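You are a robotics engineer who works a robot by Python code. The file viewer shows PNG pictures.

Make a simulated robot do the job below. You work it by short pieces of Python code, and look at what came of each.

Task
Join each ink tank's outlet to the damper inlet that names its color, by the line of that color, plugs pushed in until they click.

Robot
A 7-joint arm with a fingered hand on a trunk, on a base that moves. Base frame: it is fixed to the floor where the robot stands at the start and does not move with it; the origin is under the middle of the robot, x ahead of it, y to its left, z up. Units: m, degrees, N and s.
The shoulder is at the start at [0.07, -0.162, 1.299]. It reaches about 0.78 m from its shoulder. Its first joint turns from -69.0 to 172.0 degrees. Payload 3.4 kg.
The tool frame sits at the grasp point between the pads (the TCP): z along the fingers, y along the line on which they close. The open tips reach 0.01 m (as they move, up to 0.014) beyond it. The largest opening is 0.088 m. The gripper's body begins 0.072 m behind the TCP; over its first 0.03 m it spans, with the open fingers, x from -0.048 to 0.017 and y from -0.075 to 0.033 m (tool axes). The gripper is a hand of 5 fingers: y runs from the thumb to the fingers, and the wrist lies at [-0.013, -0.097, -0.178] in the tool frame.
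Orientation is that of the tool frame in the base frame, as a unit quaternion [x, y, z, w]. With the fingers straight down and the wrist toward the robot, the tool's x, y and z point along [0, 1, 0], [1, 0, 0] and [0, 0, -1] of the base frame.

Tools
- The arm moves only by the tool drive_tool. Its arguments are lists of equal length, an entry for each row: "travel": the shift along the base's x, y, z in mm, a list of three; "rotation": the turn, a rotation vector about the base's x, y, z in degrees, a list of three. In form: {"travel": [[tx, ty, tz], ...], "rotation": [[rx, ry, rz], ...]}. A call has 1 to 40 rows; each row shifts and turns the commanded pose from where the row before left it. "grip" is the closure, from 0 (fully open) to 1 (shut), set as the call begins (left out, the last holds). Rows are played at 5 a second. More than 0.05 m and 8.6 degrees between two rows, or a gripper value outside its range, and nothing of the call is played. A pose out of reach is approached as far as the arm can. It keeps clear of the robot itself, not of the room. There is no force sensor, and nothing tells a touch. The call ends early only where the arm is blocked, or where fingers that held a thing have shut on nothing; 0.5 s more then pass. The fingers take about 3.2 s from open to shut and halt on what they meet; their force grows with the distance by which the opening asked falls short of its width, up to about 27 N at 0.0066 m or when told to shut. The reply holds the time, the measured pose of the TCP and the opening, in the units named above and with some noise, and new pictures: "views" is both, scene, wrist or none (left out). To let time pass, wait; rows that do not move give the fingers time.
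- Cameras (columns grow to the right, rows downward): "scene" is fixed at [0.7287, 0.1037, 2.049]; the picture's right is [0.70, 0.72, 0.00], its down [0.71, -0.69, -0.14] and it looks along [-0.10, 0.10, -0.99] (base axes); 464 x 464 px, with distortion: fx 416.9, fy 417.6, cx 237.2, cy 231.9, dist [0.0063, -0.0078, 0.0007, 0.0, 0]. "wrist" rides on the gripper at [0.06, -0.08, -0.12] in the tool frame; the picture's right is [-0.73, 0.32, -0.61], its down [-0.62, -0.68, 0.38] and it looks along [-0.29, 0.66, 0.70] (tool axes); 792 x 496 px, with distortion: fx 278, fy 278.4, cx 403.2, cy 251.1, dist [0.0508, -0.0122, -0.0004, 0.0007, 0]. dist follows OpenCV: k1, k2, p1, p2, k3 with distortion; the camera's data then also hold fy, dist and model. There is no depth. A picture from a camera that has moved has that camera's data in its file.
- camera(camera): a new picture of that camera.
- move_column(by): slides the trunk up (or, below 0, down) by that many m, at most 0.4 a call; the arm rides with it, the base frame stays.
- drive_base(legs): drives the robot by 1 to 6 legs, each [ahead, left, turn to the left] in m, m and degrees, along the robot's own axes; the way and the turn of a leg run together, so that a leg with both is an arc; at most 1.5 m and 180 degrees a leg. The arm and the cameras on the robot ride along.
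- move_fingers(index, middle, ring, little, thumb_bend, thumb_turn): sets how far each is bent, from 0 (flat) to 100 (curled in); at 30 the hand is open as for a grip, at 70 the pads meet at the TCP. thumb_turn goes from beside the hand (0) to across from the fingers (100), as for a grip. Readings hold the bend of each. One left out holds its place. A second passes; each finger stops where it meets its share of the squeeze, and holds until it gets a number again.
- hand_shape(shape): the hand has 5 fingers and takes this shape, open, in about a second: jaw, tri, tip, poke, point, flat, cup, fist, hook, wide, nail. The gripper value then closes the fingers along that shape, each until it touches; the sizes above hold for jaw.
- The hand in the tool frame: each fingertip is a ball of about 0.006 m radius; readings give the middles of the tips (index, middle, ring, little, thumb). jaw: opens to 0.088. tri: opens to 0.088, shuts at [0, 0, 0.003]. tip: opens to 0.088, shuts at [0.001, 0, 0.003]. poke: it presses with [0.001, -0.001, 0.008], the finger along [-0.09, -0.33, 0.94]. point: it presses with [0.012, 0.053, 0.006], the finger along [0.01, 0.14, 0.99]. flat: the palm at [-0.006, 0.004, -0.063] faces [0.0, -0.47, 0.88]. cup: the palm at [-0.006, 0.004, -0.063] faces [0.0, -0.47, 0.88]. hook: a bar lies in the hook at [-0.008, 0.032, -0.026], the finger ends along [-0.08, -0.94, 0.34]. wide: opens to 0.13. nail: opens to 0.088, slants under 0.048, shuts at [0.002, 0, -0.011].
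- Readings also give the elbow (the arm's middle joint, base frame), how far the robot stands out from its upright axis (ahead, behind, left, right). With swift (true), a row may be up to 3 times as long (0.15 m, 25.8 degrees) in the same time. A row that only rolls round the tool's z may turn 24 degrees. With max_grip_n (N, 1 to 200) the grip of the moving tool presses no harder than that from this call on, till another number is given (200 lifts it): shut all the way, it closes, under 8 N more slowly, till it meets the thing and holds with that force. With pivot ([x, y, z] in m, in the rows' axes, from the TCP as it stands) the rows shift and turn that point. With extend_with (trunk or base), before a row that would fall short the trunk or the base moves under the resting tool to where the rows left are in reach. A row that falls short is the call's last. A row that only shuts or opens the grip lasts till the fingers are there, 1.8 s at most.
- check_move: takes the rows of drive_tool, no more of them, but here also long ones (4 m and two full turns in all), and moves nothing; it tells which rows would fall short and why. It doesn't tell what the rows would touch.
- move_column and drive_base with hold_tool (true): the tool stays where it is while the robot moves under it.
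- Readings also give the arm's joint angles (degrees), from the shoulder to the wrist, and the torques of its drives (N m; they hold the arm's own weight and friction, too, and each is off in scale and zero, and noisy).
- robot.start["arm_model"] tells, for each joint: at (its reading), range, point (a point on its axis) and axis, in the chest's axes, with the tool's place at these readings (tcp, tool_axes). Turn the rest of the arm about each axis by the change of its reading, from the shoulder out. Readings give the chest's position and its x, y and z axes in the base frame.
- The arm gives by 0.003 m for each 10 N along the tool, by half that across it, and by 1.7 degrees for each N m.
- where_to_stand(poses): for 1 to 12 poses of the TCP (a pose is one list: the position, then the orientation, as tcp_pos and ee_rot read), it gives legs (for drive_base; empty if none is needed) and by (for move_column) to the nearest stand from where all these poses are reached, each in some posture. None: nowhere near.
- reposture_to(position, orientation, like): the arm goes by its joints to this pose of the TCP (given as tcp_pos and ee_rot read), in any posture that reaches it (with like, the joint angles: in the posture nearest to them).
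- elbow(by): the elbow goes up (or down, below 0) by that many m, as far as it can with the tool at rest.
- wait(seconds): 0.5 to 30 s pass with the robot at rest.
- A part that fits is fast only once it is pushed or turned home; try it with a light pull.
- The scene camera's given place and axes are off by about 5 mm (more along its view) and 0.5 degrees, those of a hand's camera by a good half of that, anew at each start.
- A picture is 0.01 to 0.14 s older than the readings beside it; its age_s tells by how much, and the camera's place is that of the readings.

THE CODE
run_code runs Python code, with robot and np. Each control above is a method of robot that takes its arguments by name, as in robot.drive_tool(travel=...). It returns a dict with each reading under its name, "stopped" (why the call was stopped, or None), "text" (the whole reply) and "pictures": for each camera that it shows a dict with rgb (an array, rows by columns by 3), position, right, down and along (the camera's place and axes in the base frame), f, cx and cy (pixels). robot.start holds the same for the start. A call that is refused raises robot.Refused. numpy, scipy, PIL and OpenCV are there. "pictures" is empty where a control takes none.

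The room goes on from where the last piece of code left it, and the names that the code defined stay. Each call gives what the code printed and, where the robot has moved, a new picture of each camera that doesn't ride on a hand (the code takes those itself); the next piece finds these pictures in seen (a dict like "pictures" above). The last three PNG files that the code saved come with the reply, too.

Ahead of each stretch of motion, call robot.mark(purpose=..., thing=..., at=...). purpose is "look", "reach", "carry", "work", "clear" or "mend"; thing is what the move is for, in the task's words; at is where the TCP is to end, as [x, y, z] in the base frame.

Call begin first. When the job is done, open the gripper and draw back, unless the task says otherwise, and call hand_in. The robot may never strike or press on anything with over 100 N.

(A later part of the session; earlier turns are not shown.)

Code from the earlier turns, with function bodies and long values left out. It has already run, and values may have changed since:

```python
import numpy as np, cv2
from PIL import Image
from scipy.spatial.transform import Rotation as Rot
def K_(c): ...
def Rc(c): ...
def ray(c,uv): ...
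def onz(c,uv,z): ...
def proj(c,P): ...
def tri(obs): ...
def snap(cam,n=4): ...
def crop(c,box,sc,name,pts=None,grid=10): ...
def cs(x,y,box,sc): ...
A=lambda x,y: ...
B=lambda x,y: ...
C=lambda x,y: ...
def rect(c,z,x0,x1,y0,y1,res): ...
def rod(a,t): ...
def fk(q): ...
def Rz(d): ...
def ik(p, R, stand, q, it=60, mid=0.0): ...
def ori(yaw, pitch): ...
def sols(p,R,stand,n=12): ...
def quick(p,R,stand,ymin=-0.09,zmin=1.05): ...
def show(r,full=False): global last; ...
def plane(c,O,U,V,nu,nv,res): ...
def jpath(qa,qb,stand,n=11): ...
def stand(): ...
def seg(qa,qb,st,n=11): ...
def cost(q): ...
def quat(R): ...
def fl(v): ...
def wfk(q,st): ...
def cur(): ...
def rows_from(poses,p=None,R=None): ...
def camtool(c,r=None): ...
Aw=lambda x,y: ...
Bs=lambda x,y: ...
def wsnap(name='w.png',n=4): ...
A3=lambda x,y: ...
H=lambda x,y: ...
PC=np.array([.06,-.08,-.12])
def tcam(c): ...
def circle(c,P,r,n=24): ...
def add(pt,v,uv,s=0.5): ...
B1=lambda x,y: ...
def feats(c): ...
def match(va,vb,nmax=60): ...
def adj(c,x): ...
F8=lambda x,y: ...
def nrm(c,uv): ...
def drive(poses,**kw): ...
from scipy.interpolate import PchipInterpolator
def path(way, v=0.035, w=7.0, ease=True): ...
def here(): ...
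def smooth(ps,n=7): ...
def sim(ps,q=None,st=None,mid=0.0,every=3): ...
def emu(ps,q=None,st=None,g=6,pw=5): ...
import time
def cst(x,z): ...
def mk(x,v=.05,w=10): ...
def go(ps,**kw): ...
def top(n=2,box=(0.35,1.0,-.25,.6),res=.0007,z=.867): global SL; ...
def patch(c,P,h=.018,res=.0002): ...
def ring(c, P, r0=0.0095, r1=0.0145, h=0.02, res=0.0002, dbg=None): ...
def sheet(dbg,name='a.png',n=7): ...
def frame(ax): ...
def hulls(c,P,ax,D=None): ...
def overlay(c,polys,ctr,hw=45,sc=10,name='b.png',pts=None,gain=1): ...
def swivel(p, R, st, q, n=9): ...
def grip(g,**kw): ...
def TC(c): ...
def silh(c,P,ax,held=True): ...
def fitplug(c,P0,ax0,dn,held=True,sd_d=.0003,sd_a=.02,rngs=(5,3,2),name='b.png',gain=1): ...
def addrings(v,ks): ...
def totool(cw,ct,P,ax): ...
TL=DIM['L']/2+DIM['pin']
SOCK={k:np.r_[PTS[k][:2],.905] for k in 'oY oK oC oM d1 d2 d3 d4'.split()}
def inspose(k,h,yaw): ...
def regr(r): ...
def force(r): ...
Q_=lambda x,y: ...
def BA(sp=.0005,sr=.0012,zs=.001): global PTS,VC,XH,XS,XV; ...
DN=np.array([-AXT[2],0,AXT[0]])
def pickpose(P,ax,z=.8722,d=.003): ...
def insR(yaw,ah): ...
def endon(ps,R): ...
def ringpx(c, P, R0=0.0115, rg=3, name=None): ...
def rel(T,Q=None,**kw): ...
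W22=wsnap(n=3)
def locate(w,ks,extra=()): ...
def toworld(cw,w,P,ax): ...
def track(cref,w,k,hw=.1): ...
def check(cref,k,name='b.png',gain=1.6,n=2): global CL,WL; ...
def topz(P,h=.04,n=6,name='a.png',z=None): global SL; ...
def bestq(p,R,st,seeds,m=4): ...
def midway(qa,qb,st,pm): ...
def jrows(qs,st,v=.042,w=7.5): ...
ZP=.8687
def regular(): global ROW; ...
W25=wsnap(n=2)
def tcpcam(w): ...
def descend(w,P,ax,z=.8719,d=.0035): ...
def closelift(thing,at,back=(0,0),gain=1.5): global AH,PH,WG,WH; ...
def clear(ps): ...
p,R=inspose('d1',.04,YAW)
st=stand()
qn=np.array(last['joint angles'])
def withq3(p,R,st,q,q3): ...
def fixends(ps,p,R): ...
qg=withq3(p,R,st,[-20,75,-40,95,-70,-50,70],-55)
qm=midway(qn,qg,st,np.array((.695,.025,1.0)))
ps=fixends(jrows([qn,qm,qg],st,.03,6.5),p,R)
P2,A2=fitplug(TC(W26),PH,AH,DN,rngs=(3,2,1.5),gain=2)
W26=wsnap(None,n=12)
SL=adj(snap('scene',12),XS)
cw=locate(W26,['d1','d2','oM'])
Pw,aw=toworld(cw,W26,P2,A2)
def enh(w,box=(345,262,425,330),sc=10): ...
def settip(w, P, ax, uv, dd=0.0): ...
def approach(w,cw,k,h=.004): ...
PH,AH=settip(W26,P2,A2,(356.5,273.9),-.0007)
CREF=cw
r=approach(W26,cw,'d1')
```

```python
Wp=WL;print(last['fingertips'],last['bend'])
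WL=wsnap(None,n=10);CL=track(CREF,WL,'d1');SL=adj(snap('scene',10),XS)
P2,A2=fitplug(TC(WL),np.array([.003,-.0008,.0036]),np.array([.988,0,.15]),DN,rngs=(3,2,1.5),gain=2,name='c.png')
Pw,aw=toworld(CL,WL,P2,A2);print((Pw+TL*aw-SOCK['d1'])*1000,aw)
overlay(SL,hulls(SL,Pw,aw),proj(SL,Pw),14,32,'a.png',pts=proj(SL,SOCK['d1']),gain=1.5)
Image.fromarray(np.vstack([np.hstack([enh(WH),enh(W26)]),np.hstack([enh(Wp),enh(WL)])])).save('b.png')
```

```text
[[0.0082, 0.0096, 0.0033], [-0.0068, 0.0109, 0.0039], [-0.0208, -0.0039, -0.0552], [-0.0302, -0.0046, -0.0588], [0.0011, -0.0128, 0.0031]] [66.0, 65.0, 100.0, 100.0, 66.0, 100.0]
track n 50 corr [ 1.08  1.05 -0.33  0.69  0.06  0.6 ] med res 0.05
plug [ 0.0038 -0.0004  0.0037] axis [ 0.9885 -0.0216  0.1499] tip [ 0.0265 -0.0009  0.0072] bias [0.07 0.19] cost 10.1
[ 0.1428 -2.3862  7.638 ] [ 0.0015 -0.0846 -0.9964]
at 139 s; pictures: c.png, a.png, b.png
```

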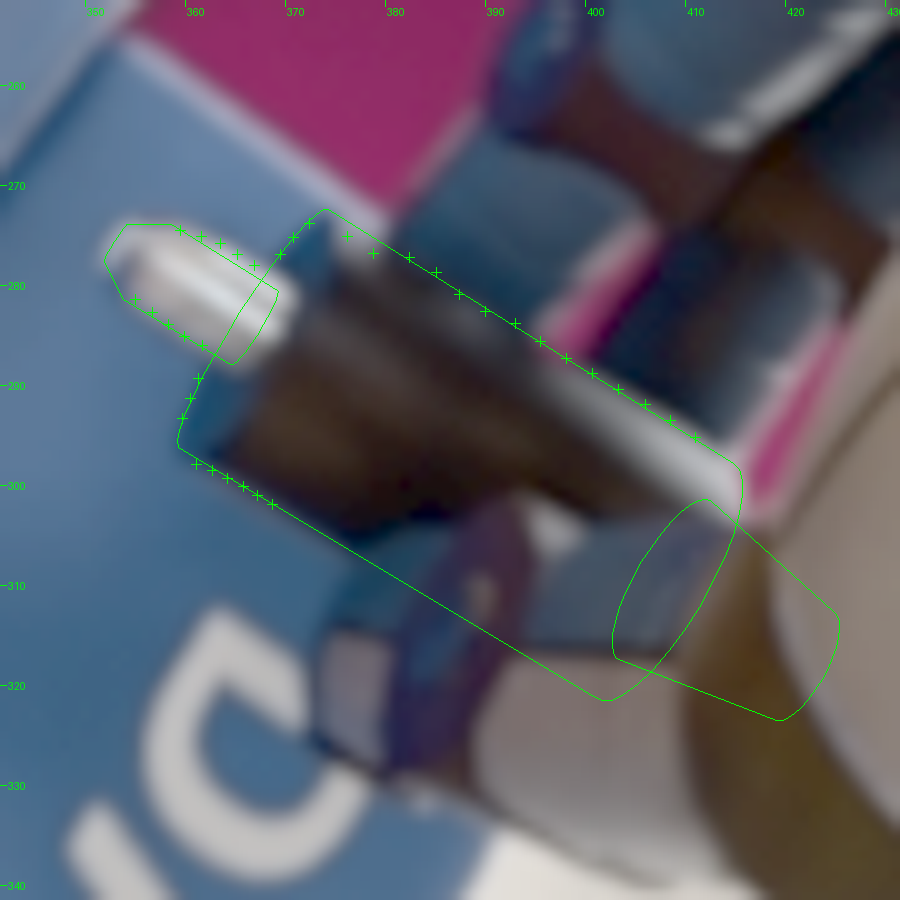

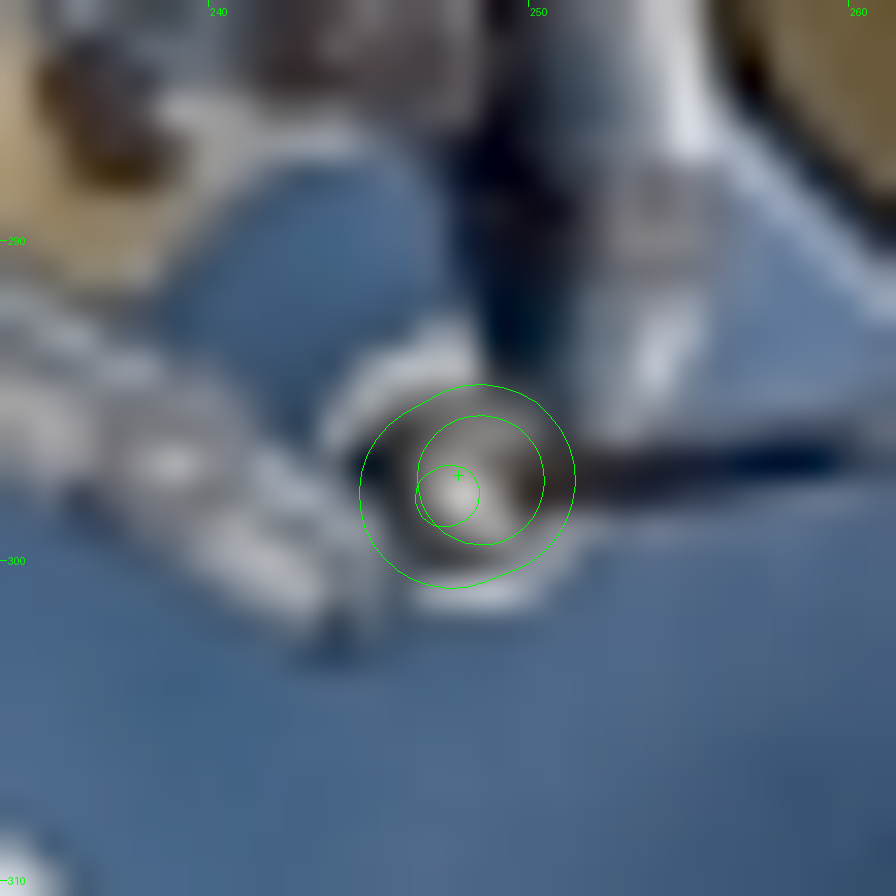

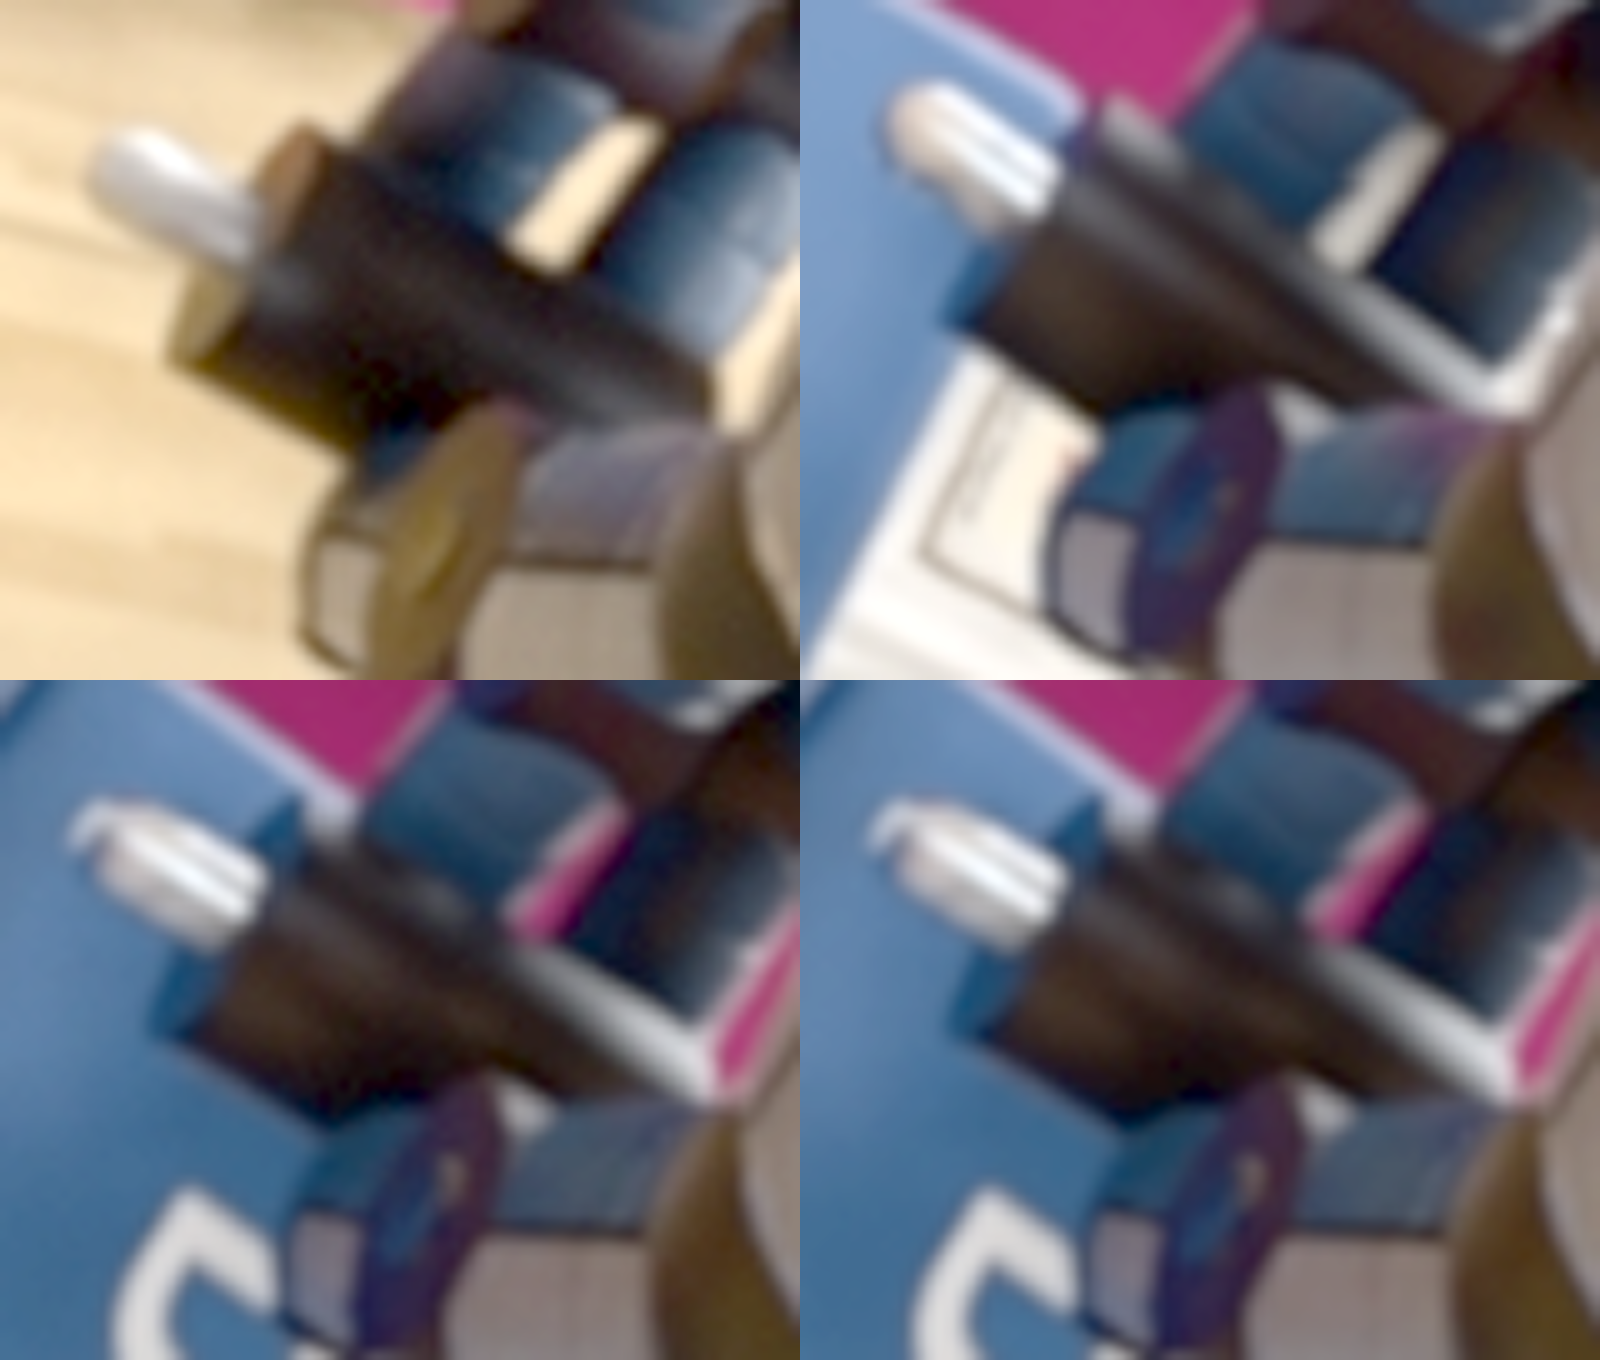

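```python
VD=(P2-TC(WL)['position']);VD/=np.linalg.norm(VD);PH=P2-.0008*VD;AH=A2
def nudge(w,cw,k,h,frac=1.):
    Pw,aw=toworld(cw,w,PH,AH);tcp,_=toworld(cw,w,np.zeros(3),AH);rv=frac*np.cross(aw,[0,0,-1.])
    tip=tcp+Rot.from_rotvec(rv).as_matrix()@(Pw+TL*aw-tcp);D=(SOCK[k]+[0,0,h]-tip)*1000;dr=np.degrees(rv);print('move',D,dr)
    return rel([[D[0],D[1],D[2]*.4],[0,0,D[2]*.6]],[dr,dr*0])
r=nudge(WL,CL,'d1',.0015,.8);time.sleep(.3)
e=check(CREF,'d1',n=3)
```

```text
move [ 0.584   0.8942 -5.8202] [3.8783 0.0676 0.    ]
{'stopped': None, 'time_s': 139.4, 'tcp_pos': [0.7637, 0.1152, 0.9332], 'finger_gap': 0.0074, 'joint angles': [-35.8, 66.8, -34.1, 82.1, -70.9, -70.3, 79.0], 'elbow': [0.5459, -0.034, 1.2221], 'chest position': [0.1421, 0.1339, 1.347]}
F [ 0.2 -0.2  0.1]
track n 51 corr [-0.28  0.87  0.81  1.22  0.22 -0.12] med res 0.05
tip-socket mm [0.99 0.42 0.67] [-0.0021 -0.0206 -0.9998]
at 139 s; pictures: scene, b.png
```

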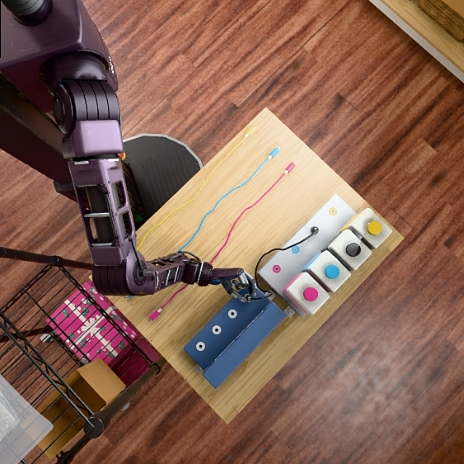

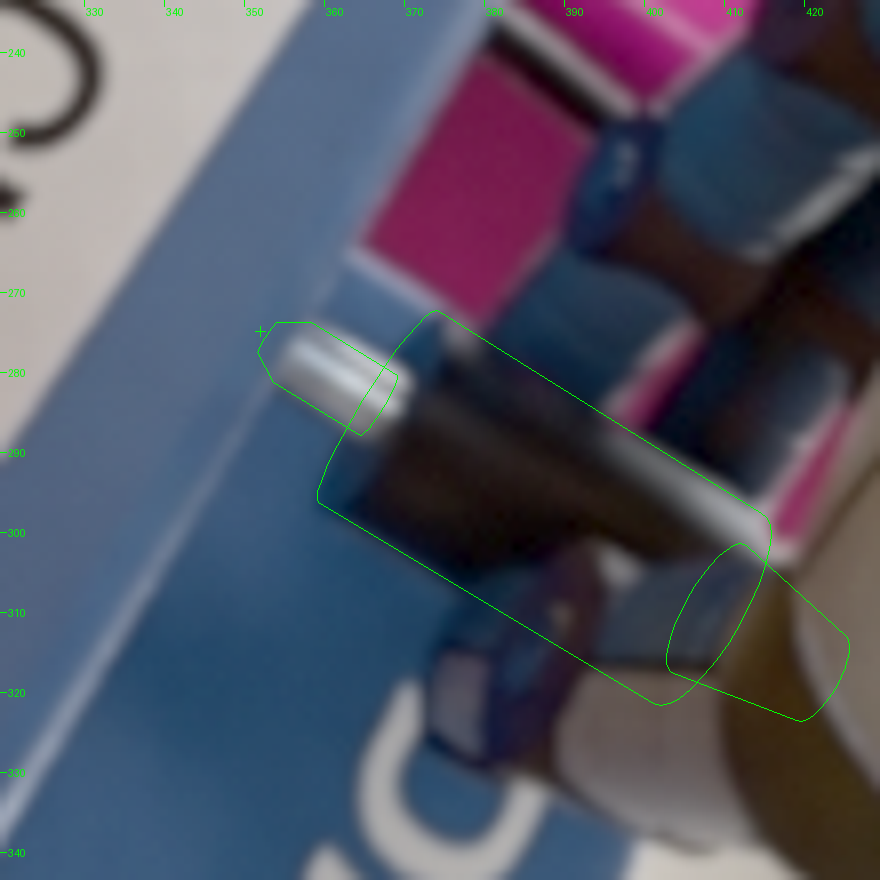

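```python
robot.mark(purpose='work',thing='black line plug into the damper inlet BLACK',at=[.763,.115,.92])
r=rel([[-1,-.2,-1],[0,0,-2.5],[0,0,-3]]);time.sleep(.2);print(force(r)[0],r['fingertips'])
e=check(CREF,'d1')
```

```text
{'stopped': None, 'time_s': 140.5, 'tcp_pos': [0.7622, 0.1162, 0.9273], 'finger_gap': 0.0075, 'joint angles': [-34.4, 65.3, -34.5, 80.2, -72.3, -69.6, 79.4], 'elbow': [0.5406, -0.0342, 1.2206], 'chest position': [0.1426, 0.1341, 1.3472]}
F [0.6 1.4 6.4]
[-1.5738 -2.5719 -1.723   0.2447  0.6581  1.1694  0.1841] [[0.0082, 0.0096, 0.0033], [-0.0067, 0.012, 0.0047], [-0.0208, -0.0039, -0.0552], [-0.0302, -0.0046, -0.0588], [-0.0011, -0.0115, 0.0025]]
track n 51 corr [-0.4   0.35 -0.34  0.85 -0.21 -1.01] med res 0.04
tip-socket mm [ 0.24  1.66 -5.03] [ 0.001  -0.0194 -0.9998]
at 141 s; pictures: scene, b.png
```

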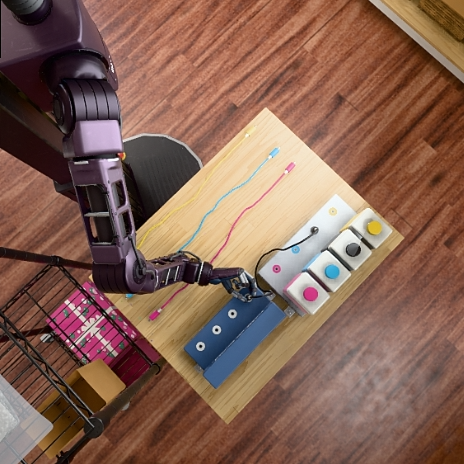

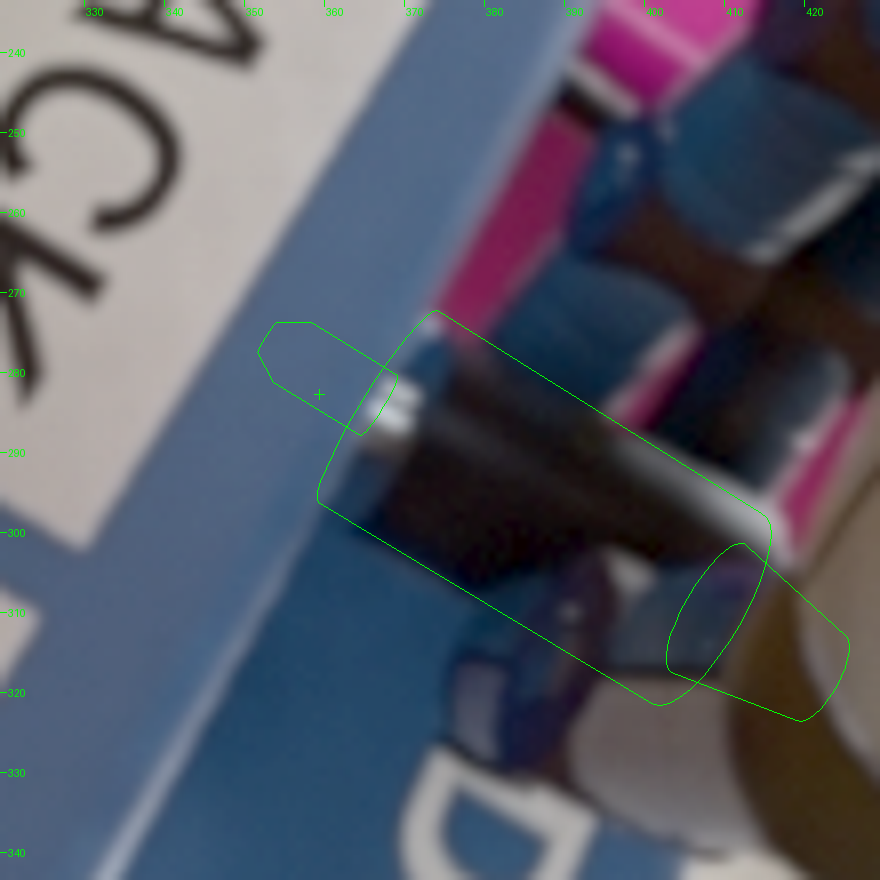

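```python
r=rel([[0,-.2,-2.7],[0,-.2,-2.7],[0,0,-2.5],[0,0,-2]]);time.sleep(.2);print(force(r)[0],r['fingertips'])
e=check(CREF,'d1')
```

```text
{'stopped': None, 'time_s': 141.9, 'tcp_pos': [0.7619, 0.1159, 0.9204], 'finger_gap': 0.0073, 'joint angles': [-32.6, 63.3, -35.1, 77.2, -74.2, -68.9, 80.6], 'elbow': [0.5386, -0.0352, 1.2054], 'chest position': [0.1397, 0.1347, 1.3483]}
F [-0.4  1.8 16.2]
[-2.9926 -6.4121 -3.8882  0.0181  1.214   2.9942  0.484 ] [[0.0082, 0.0089, 0.0031], [-0.0067, 0.012, 0.0047], [-0.0208, -0.0039, -0.0552], [-0.0302, -0.0046, -0.0588], [-0.0032, -0.0122, 0.0025]]
track n 52 corr [-0.31 -0.26  0.52  1.13  0.03 -1.03] med res 0.04
tip-socket mm [ -0.44   1.76 -11.79] [ 0.0076 -0.013  -0.9999]
at 142 s; pictures: scene, b.png
```

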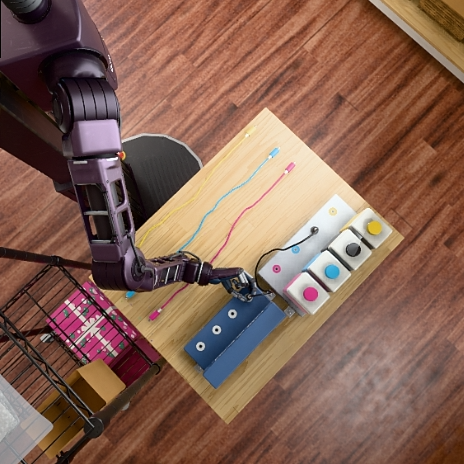

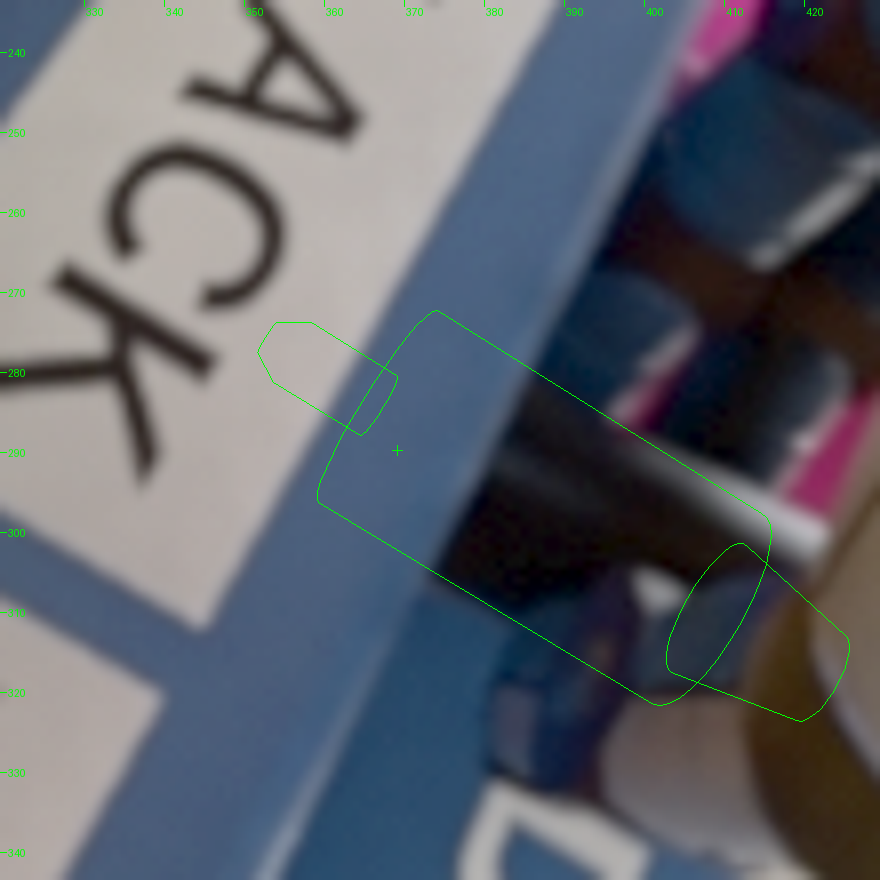

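```python
r=rel([[0,-1,-1.5],[0,-.3,-1.7]]);time.sleep(.2);print(force(r)[0],r['fingertips'])
e=check(CREF,'d1')
```

```text
{'stopped': None, 'time_s': 142.7, 'tcp_pos': [0.7623, 0.1154, 0.9163], 'finger_gap': 0.0071, 'joint angles': [-32.5, 63.2, -35.2, 76.8, -74.1, -68.2, 81.1], 'elbow': [0.5344, -0.0335, 1.2061], 'chest position': [0.1398, 0.1347, 1.3483]}
F [ 0.1  2.2 15. ]
[-2.8176 -6.2302 -3.9094 -0.4306  1.1498  2.8034  0.3338] [[0.0064, 0.0104, 0.0039], [-0.0063, 0.0119, 0.0038], [-0.0208, -0.0039, -0.0552], [-0.0302, -0.0046, -0.0588], [-0.0023, -0.0121, 0.0021]]
track n 52 corr [-0.84  0.54  1.42  0.64  0.67  0.22] med res 0.04
tip-socket mm [ -0.66   0.49 -15.36] [-0.0044 -0.0142 -0.9999]
at 143 s; pictures: scene, b.png
```

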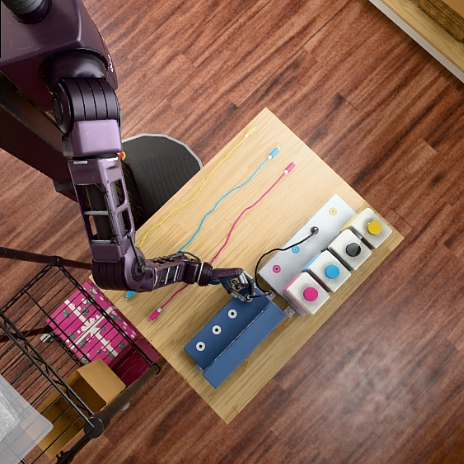

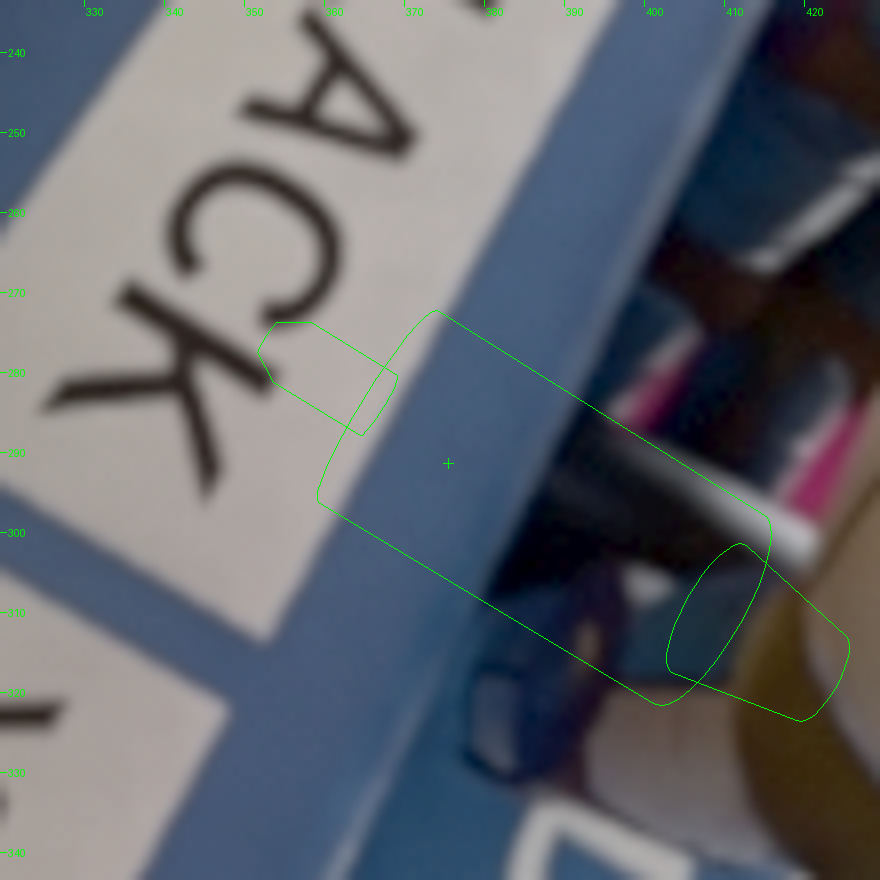

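```python
r=rel([[.5,.3,3.5],[.5,.3,3.5],[0,0,2]]);time.sleep(.2);print(force(r)[0],r['fingertips'])
e=check(CREF,'d1')
```

```text
{'stopped': None, 'time_s': 143.9, 'tcp_pos': [0.7629, 0.1145, 0.9196], 'finger_gap': 0.0079, 'joint angles': [-33.6, 64.2, -34.8, 78.7, -73.1, -68.8, 80.2], 'elbow': [0.534, -0.0354, 1.2127], 'chest position': [0.1432, 0.134, 1.3472]}
F [-2.3 -0.4 -5.9]
[ 1.9597  2.1791  2.3006 -0.4014 -0.3491 -1.1898 -0.2661] [[0.0088, 0.01, 0.0044], [-0.0073, 0.011, 0.0033], [-0.0208, -0.0039, -0.0552], [-0.0302, -0.0046, -0.0588], [-0.0001, -0.0123, 0.0034]]
track n 52 corr [-0.13 -0.93  0.28 -0.04  0.19 -0.11] med res 0.05
tip-socket mm [ -0.08  -0.26 -12.83] [-0.0078 -0.0169 -0.9998]
at 144 s; pictures: scene, b.png
```

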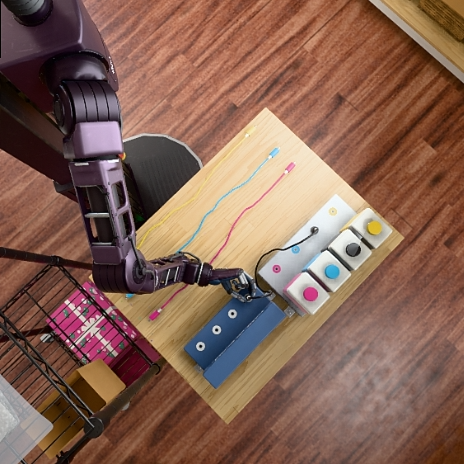

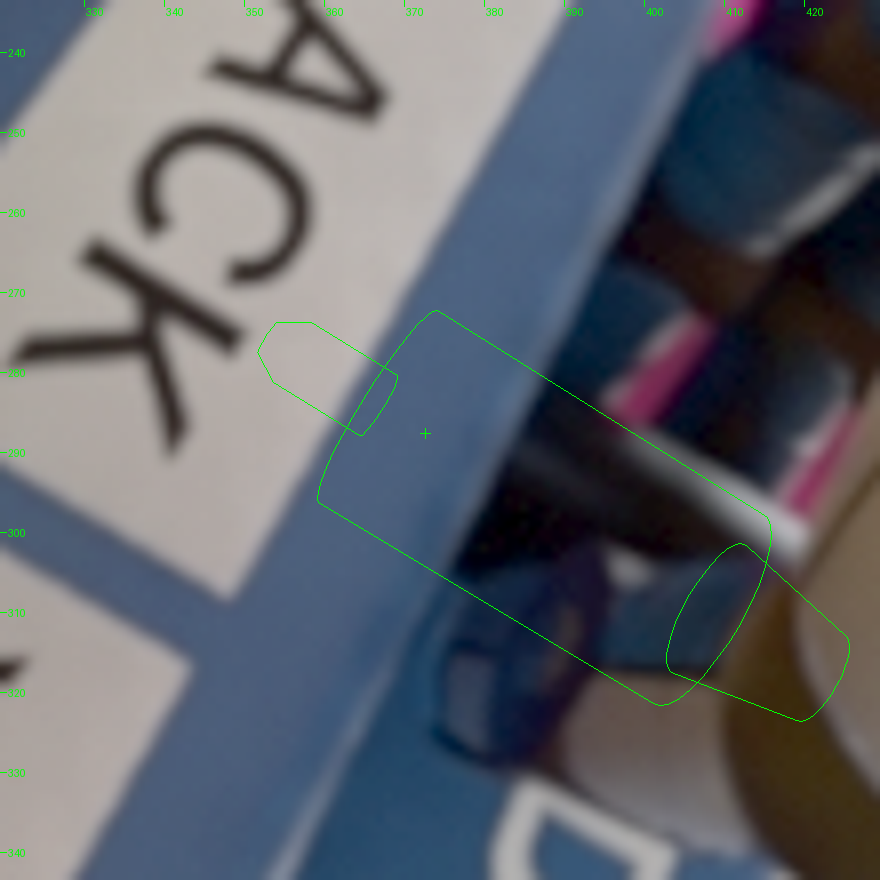

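```python
robot.mark(purpose='clear',thing='black line plug in the damper inlet',at=[.70,.10,.96])
r=grip(.66)
h=here();b=-(Rz(h[3]-90)@[1,0,0])
r=go(path([h,(h[0]+.024*b[0],h[1]+.024*b[1],h[2]+.012,h[3],h[4]+3),(.70,.10,.96,92,-62)],v=.025))
W27=wsnap(n=2);top(4);c=adj(W27,XH);P=SOCK['d1']+[0,0,.014];overlay(c,hulls(c,P,(0,0,-1)),proj(c,P),40,10,gain=1.6)
```

```text
{'stopped': None, 'time_s': 145.2, 'tcp_pos': [0.7635, 0.1153, 0.9211], 'finger_gap': 0.0304, 'joint angles': [-33.6, 64.3, -34.7, 78.6, -73.2, -68.9, 80.2], 'elbow': [0.5402, -0.0353, 1.2087], 'chest position': [0.1433, 0.1344, 1.3475]}
[[0.0081, 0.0208, 0.0029], [-0.0061, 0.0208, 0.003], [-0.021, -0.0055, -0.048], [-0.0314, -0.0064, -0.0541], [0.0001, -0.0225, 0.0016]] [-0.49, 9.3, 2.54, 0.5, -0.19, -0.61, -0.04]
{'stopped': None, 'time_s': 147.0, 'tcp_pos': [0.6997, 0.0986, 0.9604], 'finger_gap': 0.0302, 'joint angles': [-55.6, 88.5, -38.7, 104.2, -64.5, -78.2, 95.0], 'elbow': [0.5918, -0.001, 1.3124], 'chest position': [0.1434, 0.1343, 1.3475]}
at 147 s; pictures: scene, w.png, a.png, b.png
```

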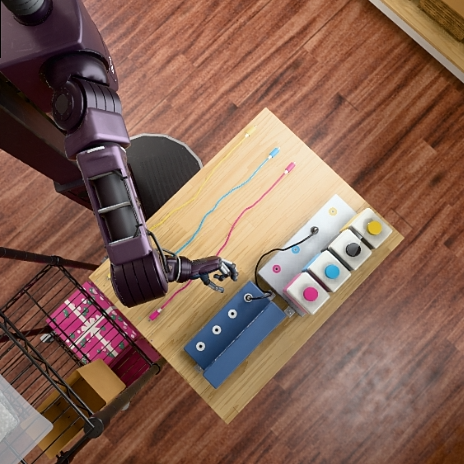

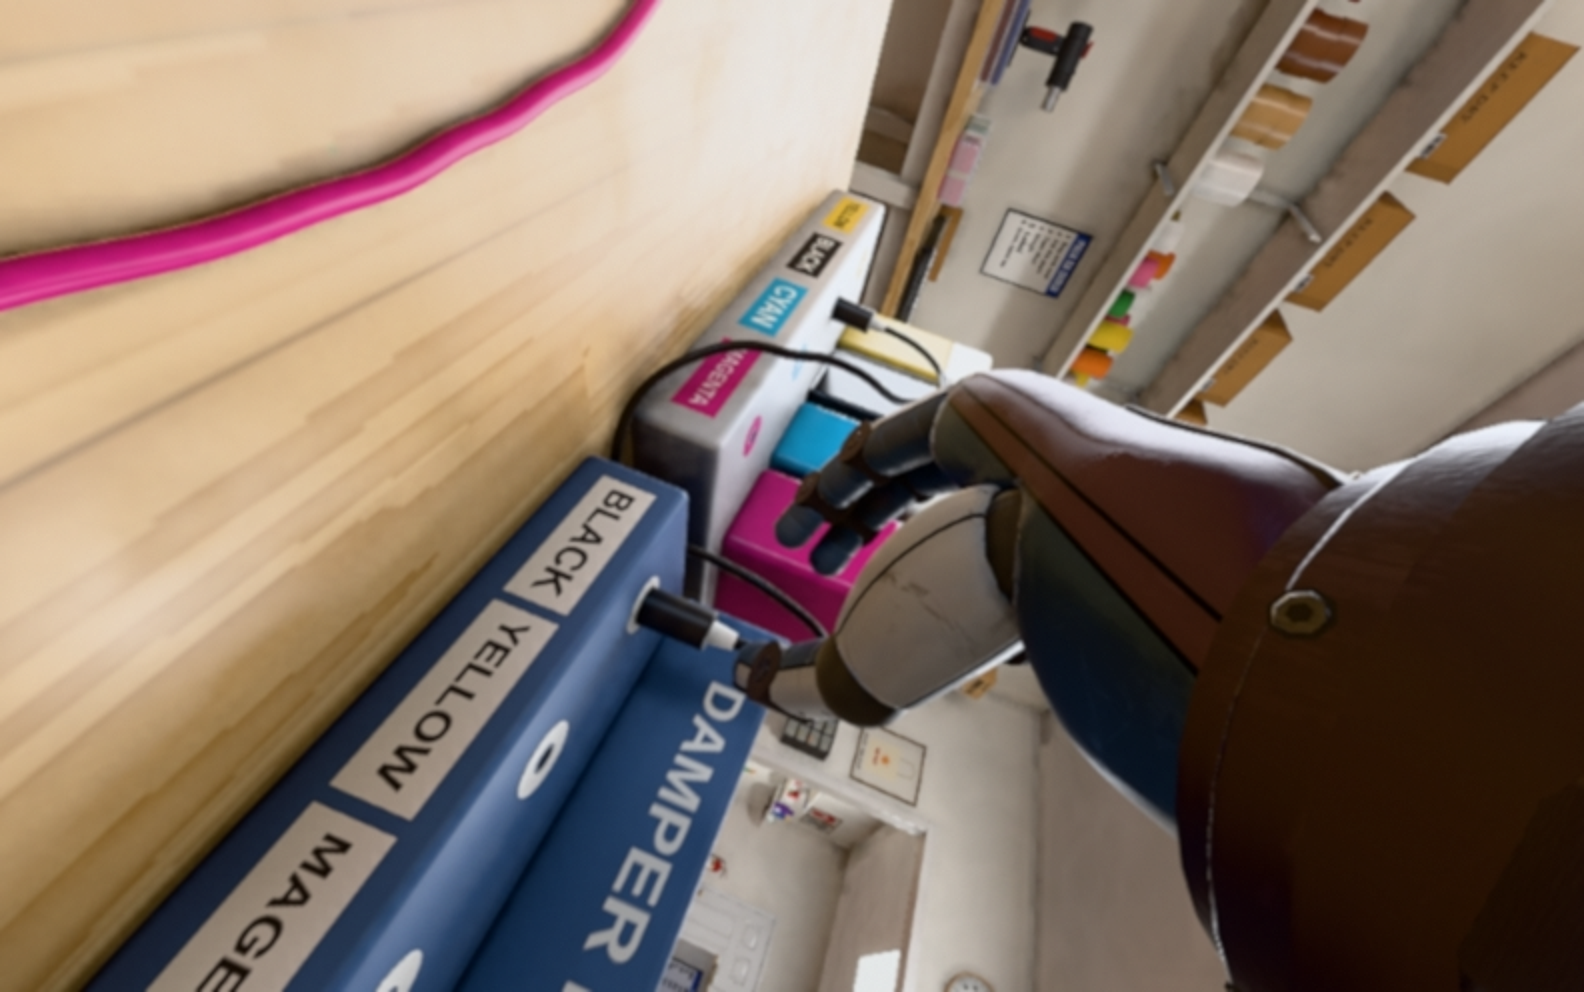

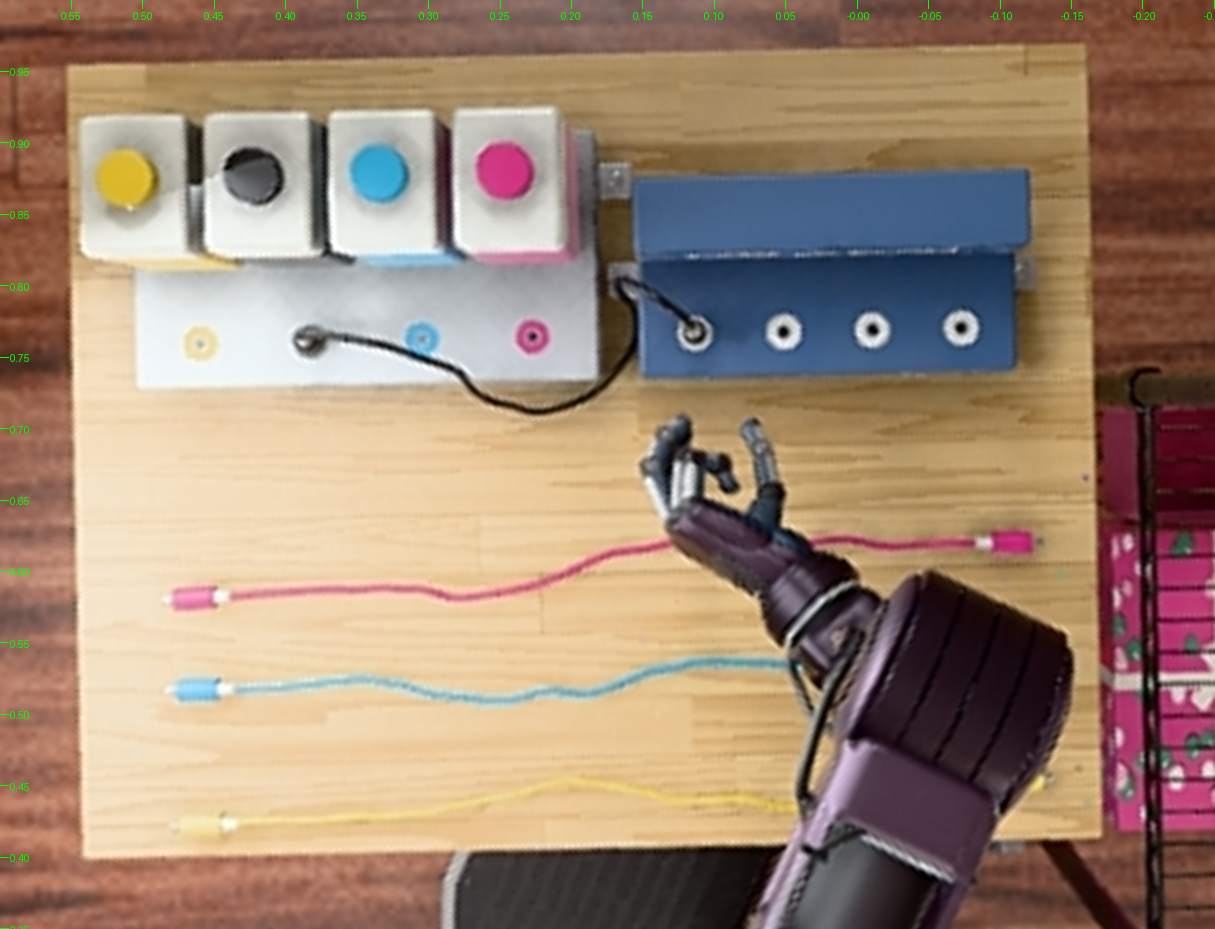

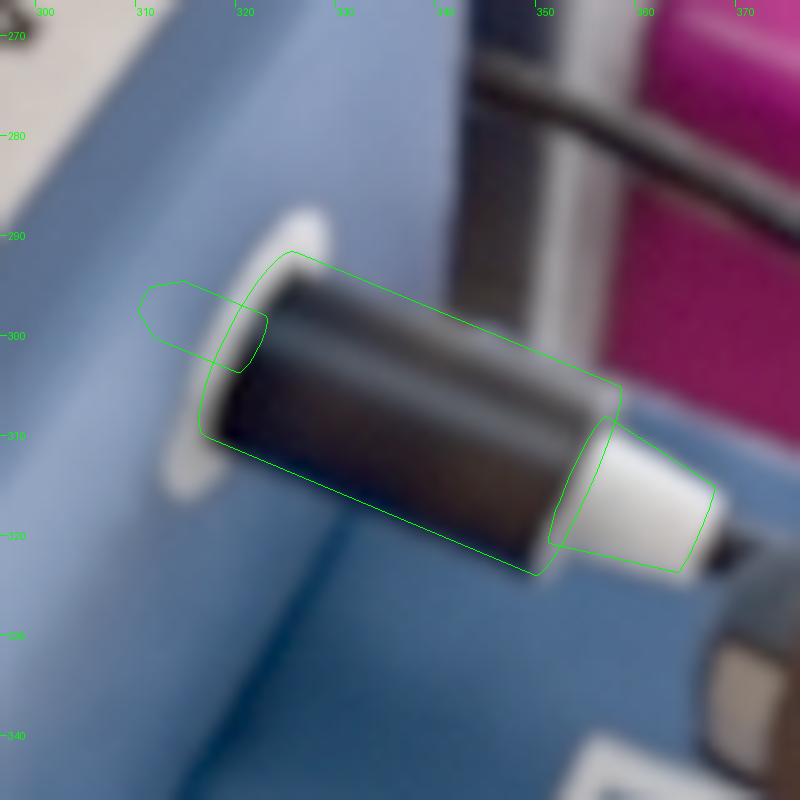

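```python
def curve3d(c,wp,sp,zr=.867):
    # wp: polyline in the wrist picture, sp: points (x,y) read from the rectified top view
    wp=np.array(wp,float);t=np.r_[0,np.cumsum(np.linalg.norm(np.diff(wp,axis=0),axis=1))];Wd=PchipInterpolator(t,wp)(np.linspace(0,t[-1],400))
    for xy in sp:
        uv=proj(SL,(*xy,zr));X=np.array([onz(SL,uv,z) for z in np.arange(.86,1.1,.001)]);d=np.linalg.norm(proj(c,X)[:,None]-Wd,axis=2).min(1);print(X[d.argmin()].round(3),d.min().round(1))
Tp=lambda u,v:(1.0-v*.0007,.6-u*.0007)
c=adj(W27,XH)
curve3d(c,[H(*p) for p in [(615,450),(635,398),(680,365),(750,347),(830,360),(880,385),(905,400),(935,395),(935,365),(890,330)]],[Tp(*p) for p in [(350,337),(400,350),(430,360),(458,372),(480,395),(540,412),(600,385)]])
c=adj(W25,XH);PM2,AM2=fitplug(c,onz(c,H(674,478),ZP),(.03,-1,0),(0,0,-1),held=False)
g=pickpose(PM2,AM2,.905,.0035);print(g)
st=stand();qn=np.array(last['joint angles']);p=np.array(g[:3]);R=ori(*g[3:])
def planj(p,R,seed,pms,extra,v=.04,w=7.5,q3s=None):
    st=stand();qn=np.array(last['joint angles'])
    for q3 in (q3s or [seed[2]]):
      qg=withq3(p,R,st,seed,q3)
      for pm in pms:
        qm=midway(qn,qg,st,np.array(pm));ps=fixends(jrows([qn,qm,qg],st,v,w),p,R);t=robot.check_move(**rows_from(ps+extra))['text'].split('\n')[0]
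        X=np.array([x for x,_ in ps]);print(qg.round(0),qm.round(0),len(ps),clear(ps),'box',X.min(0).round(3),X.max(0).round(3),'camz',min((x+Q@PC)[2] for x,Q in ps).round(3),t)
        if 'every row' in t: return ps
ps=planj(p,R,[-10,88,-80,60,-15,62,5],[(.645,0.0,.94)],[(p-[0,0,.034],R)])
```

```text
[0.761 0.329 0.988] 0.1
[0.752 0.298 0.987] 0.2
[0.747 0.286 0.948] 0.0
[0.739 0.273 0.909] 0.1
[0.724 0.249 0.979] 0.2
[0.712 0.219 0.895] 0.2
[0.731 0.18  0.863] 0.2
plug [ 0.6186 -0.1061  0.8687] axis [ 0.0165 -0.9999 -0.0002] tip [ 0.619  -0.1291  0.8687] bias [ 0.04 -0.24] cost 8.6
(np.float64(0.6175339076736378), np.float64(-0.10262483771816881), 0.905, np.float64(180.94451703371612), 10)
[-12.  88. -80.  64. -26.  57.  -2.] [-32. 108. -61. 107. -44.  -0.  47.] 20 [0.05  0.049] box [ 0.614 -0.103  0.905] [0.702 0.104 0.958] camz 0.965 every row is in reach
at 147 s; pictures: scene, b.png
```

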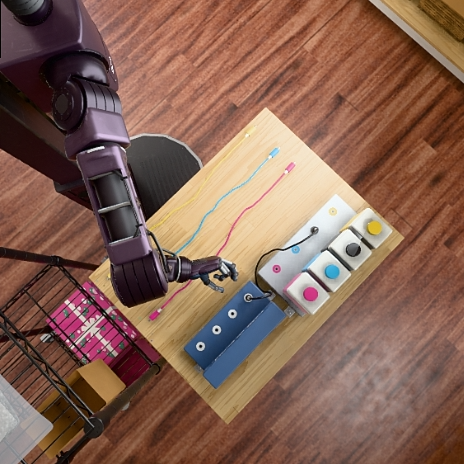

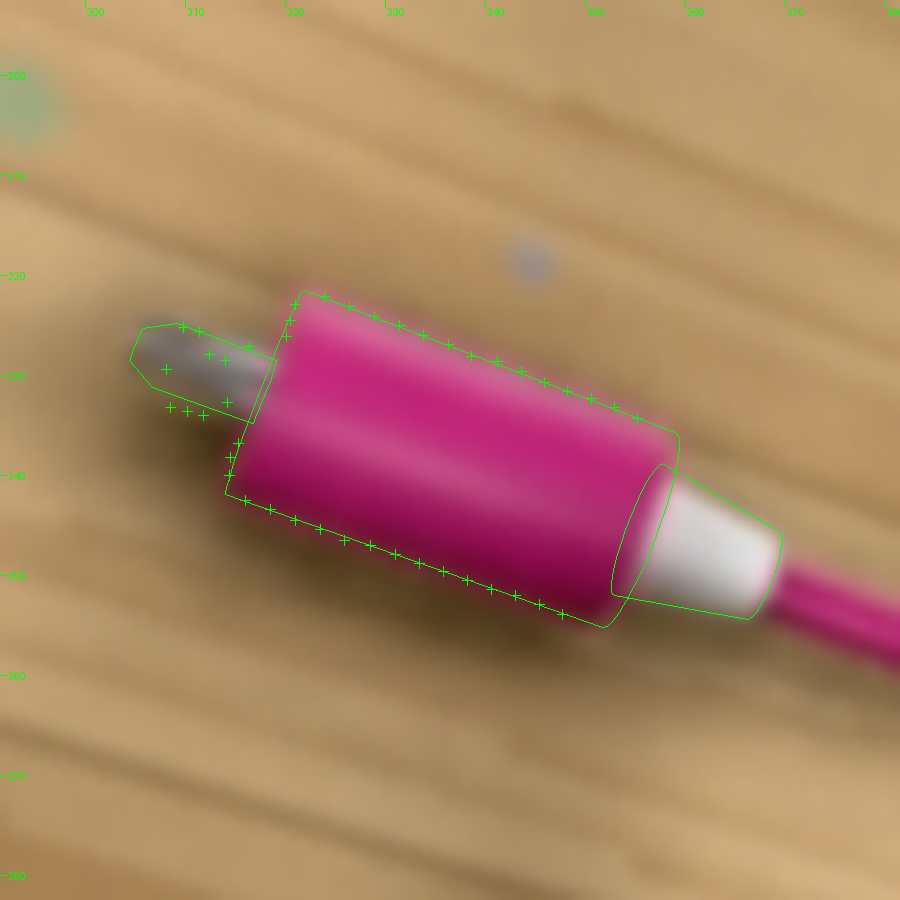

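```python
robot.mark(purpose='reach',thing='right plug of the magenta line',at=[float(p[0]),float(p[1]),.872])
r=go(ps,grip=.6);time.sleep(.4)
W28=wsnap(n=2);c=adj(W28,XH);PM2,AM2=fitplug(c,PM2,AM2,(0,0,-1),rngs=(4,2,1.5),gain=1.3)
```

```text
{'stopped': None, 'time_s': 151.5, 'tcp_pos': [0.6165, -0.1034, 0.9059], 'finger_gap': 0.0341, 'joint angles': [3.0, 87.8, -95.6, 64.2, -24.3, 57.3, -3.1], 'elbow': [0.5967, 0.0064, 1.3091], 'chest position': [0.1438, 0.1342, 1.3471]}
plug [ 0.6194 -0.1066  0.8687] axis [-0.0195 -0.9998 -0.002 ] tip [ 0.6189 -0.1296  0.8687] bias [0.73 0.14] cost 15.0
at 151 s; pictures: scene, w.png, b.png
```

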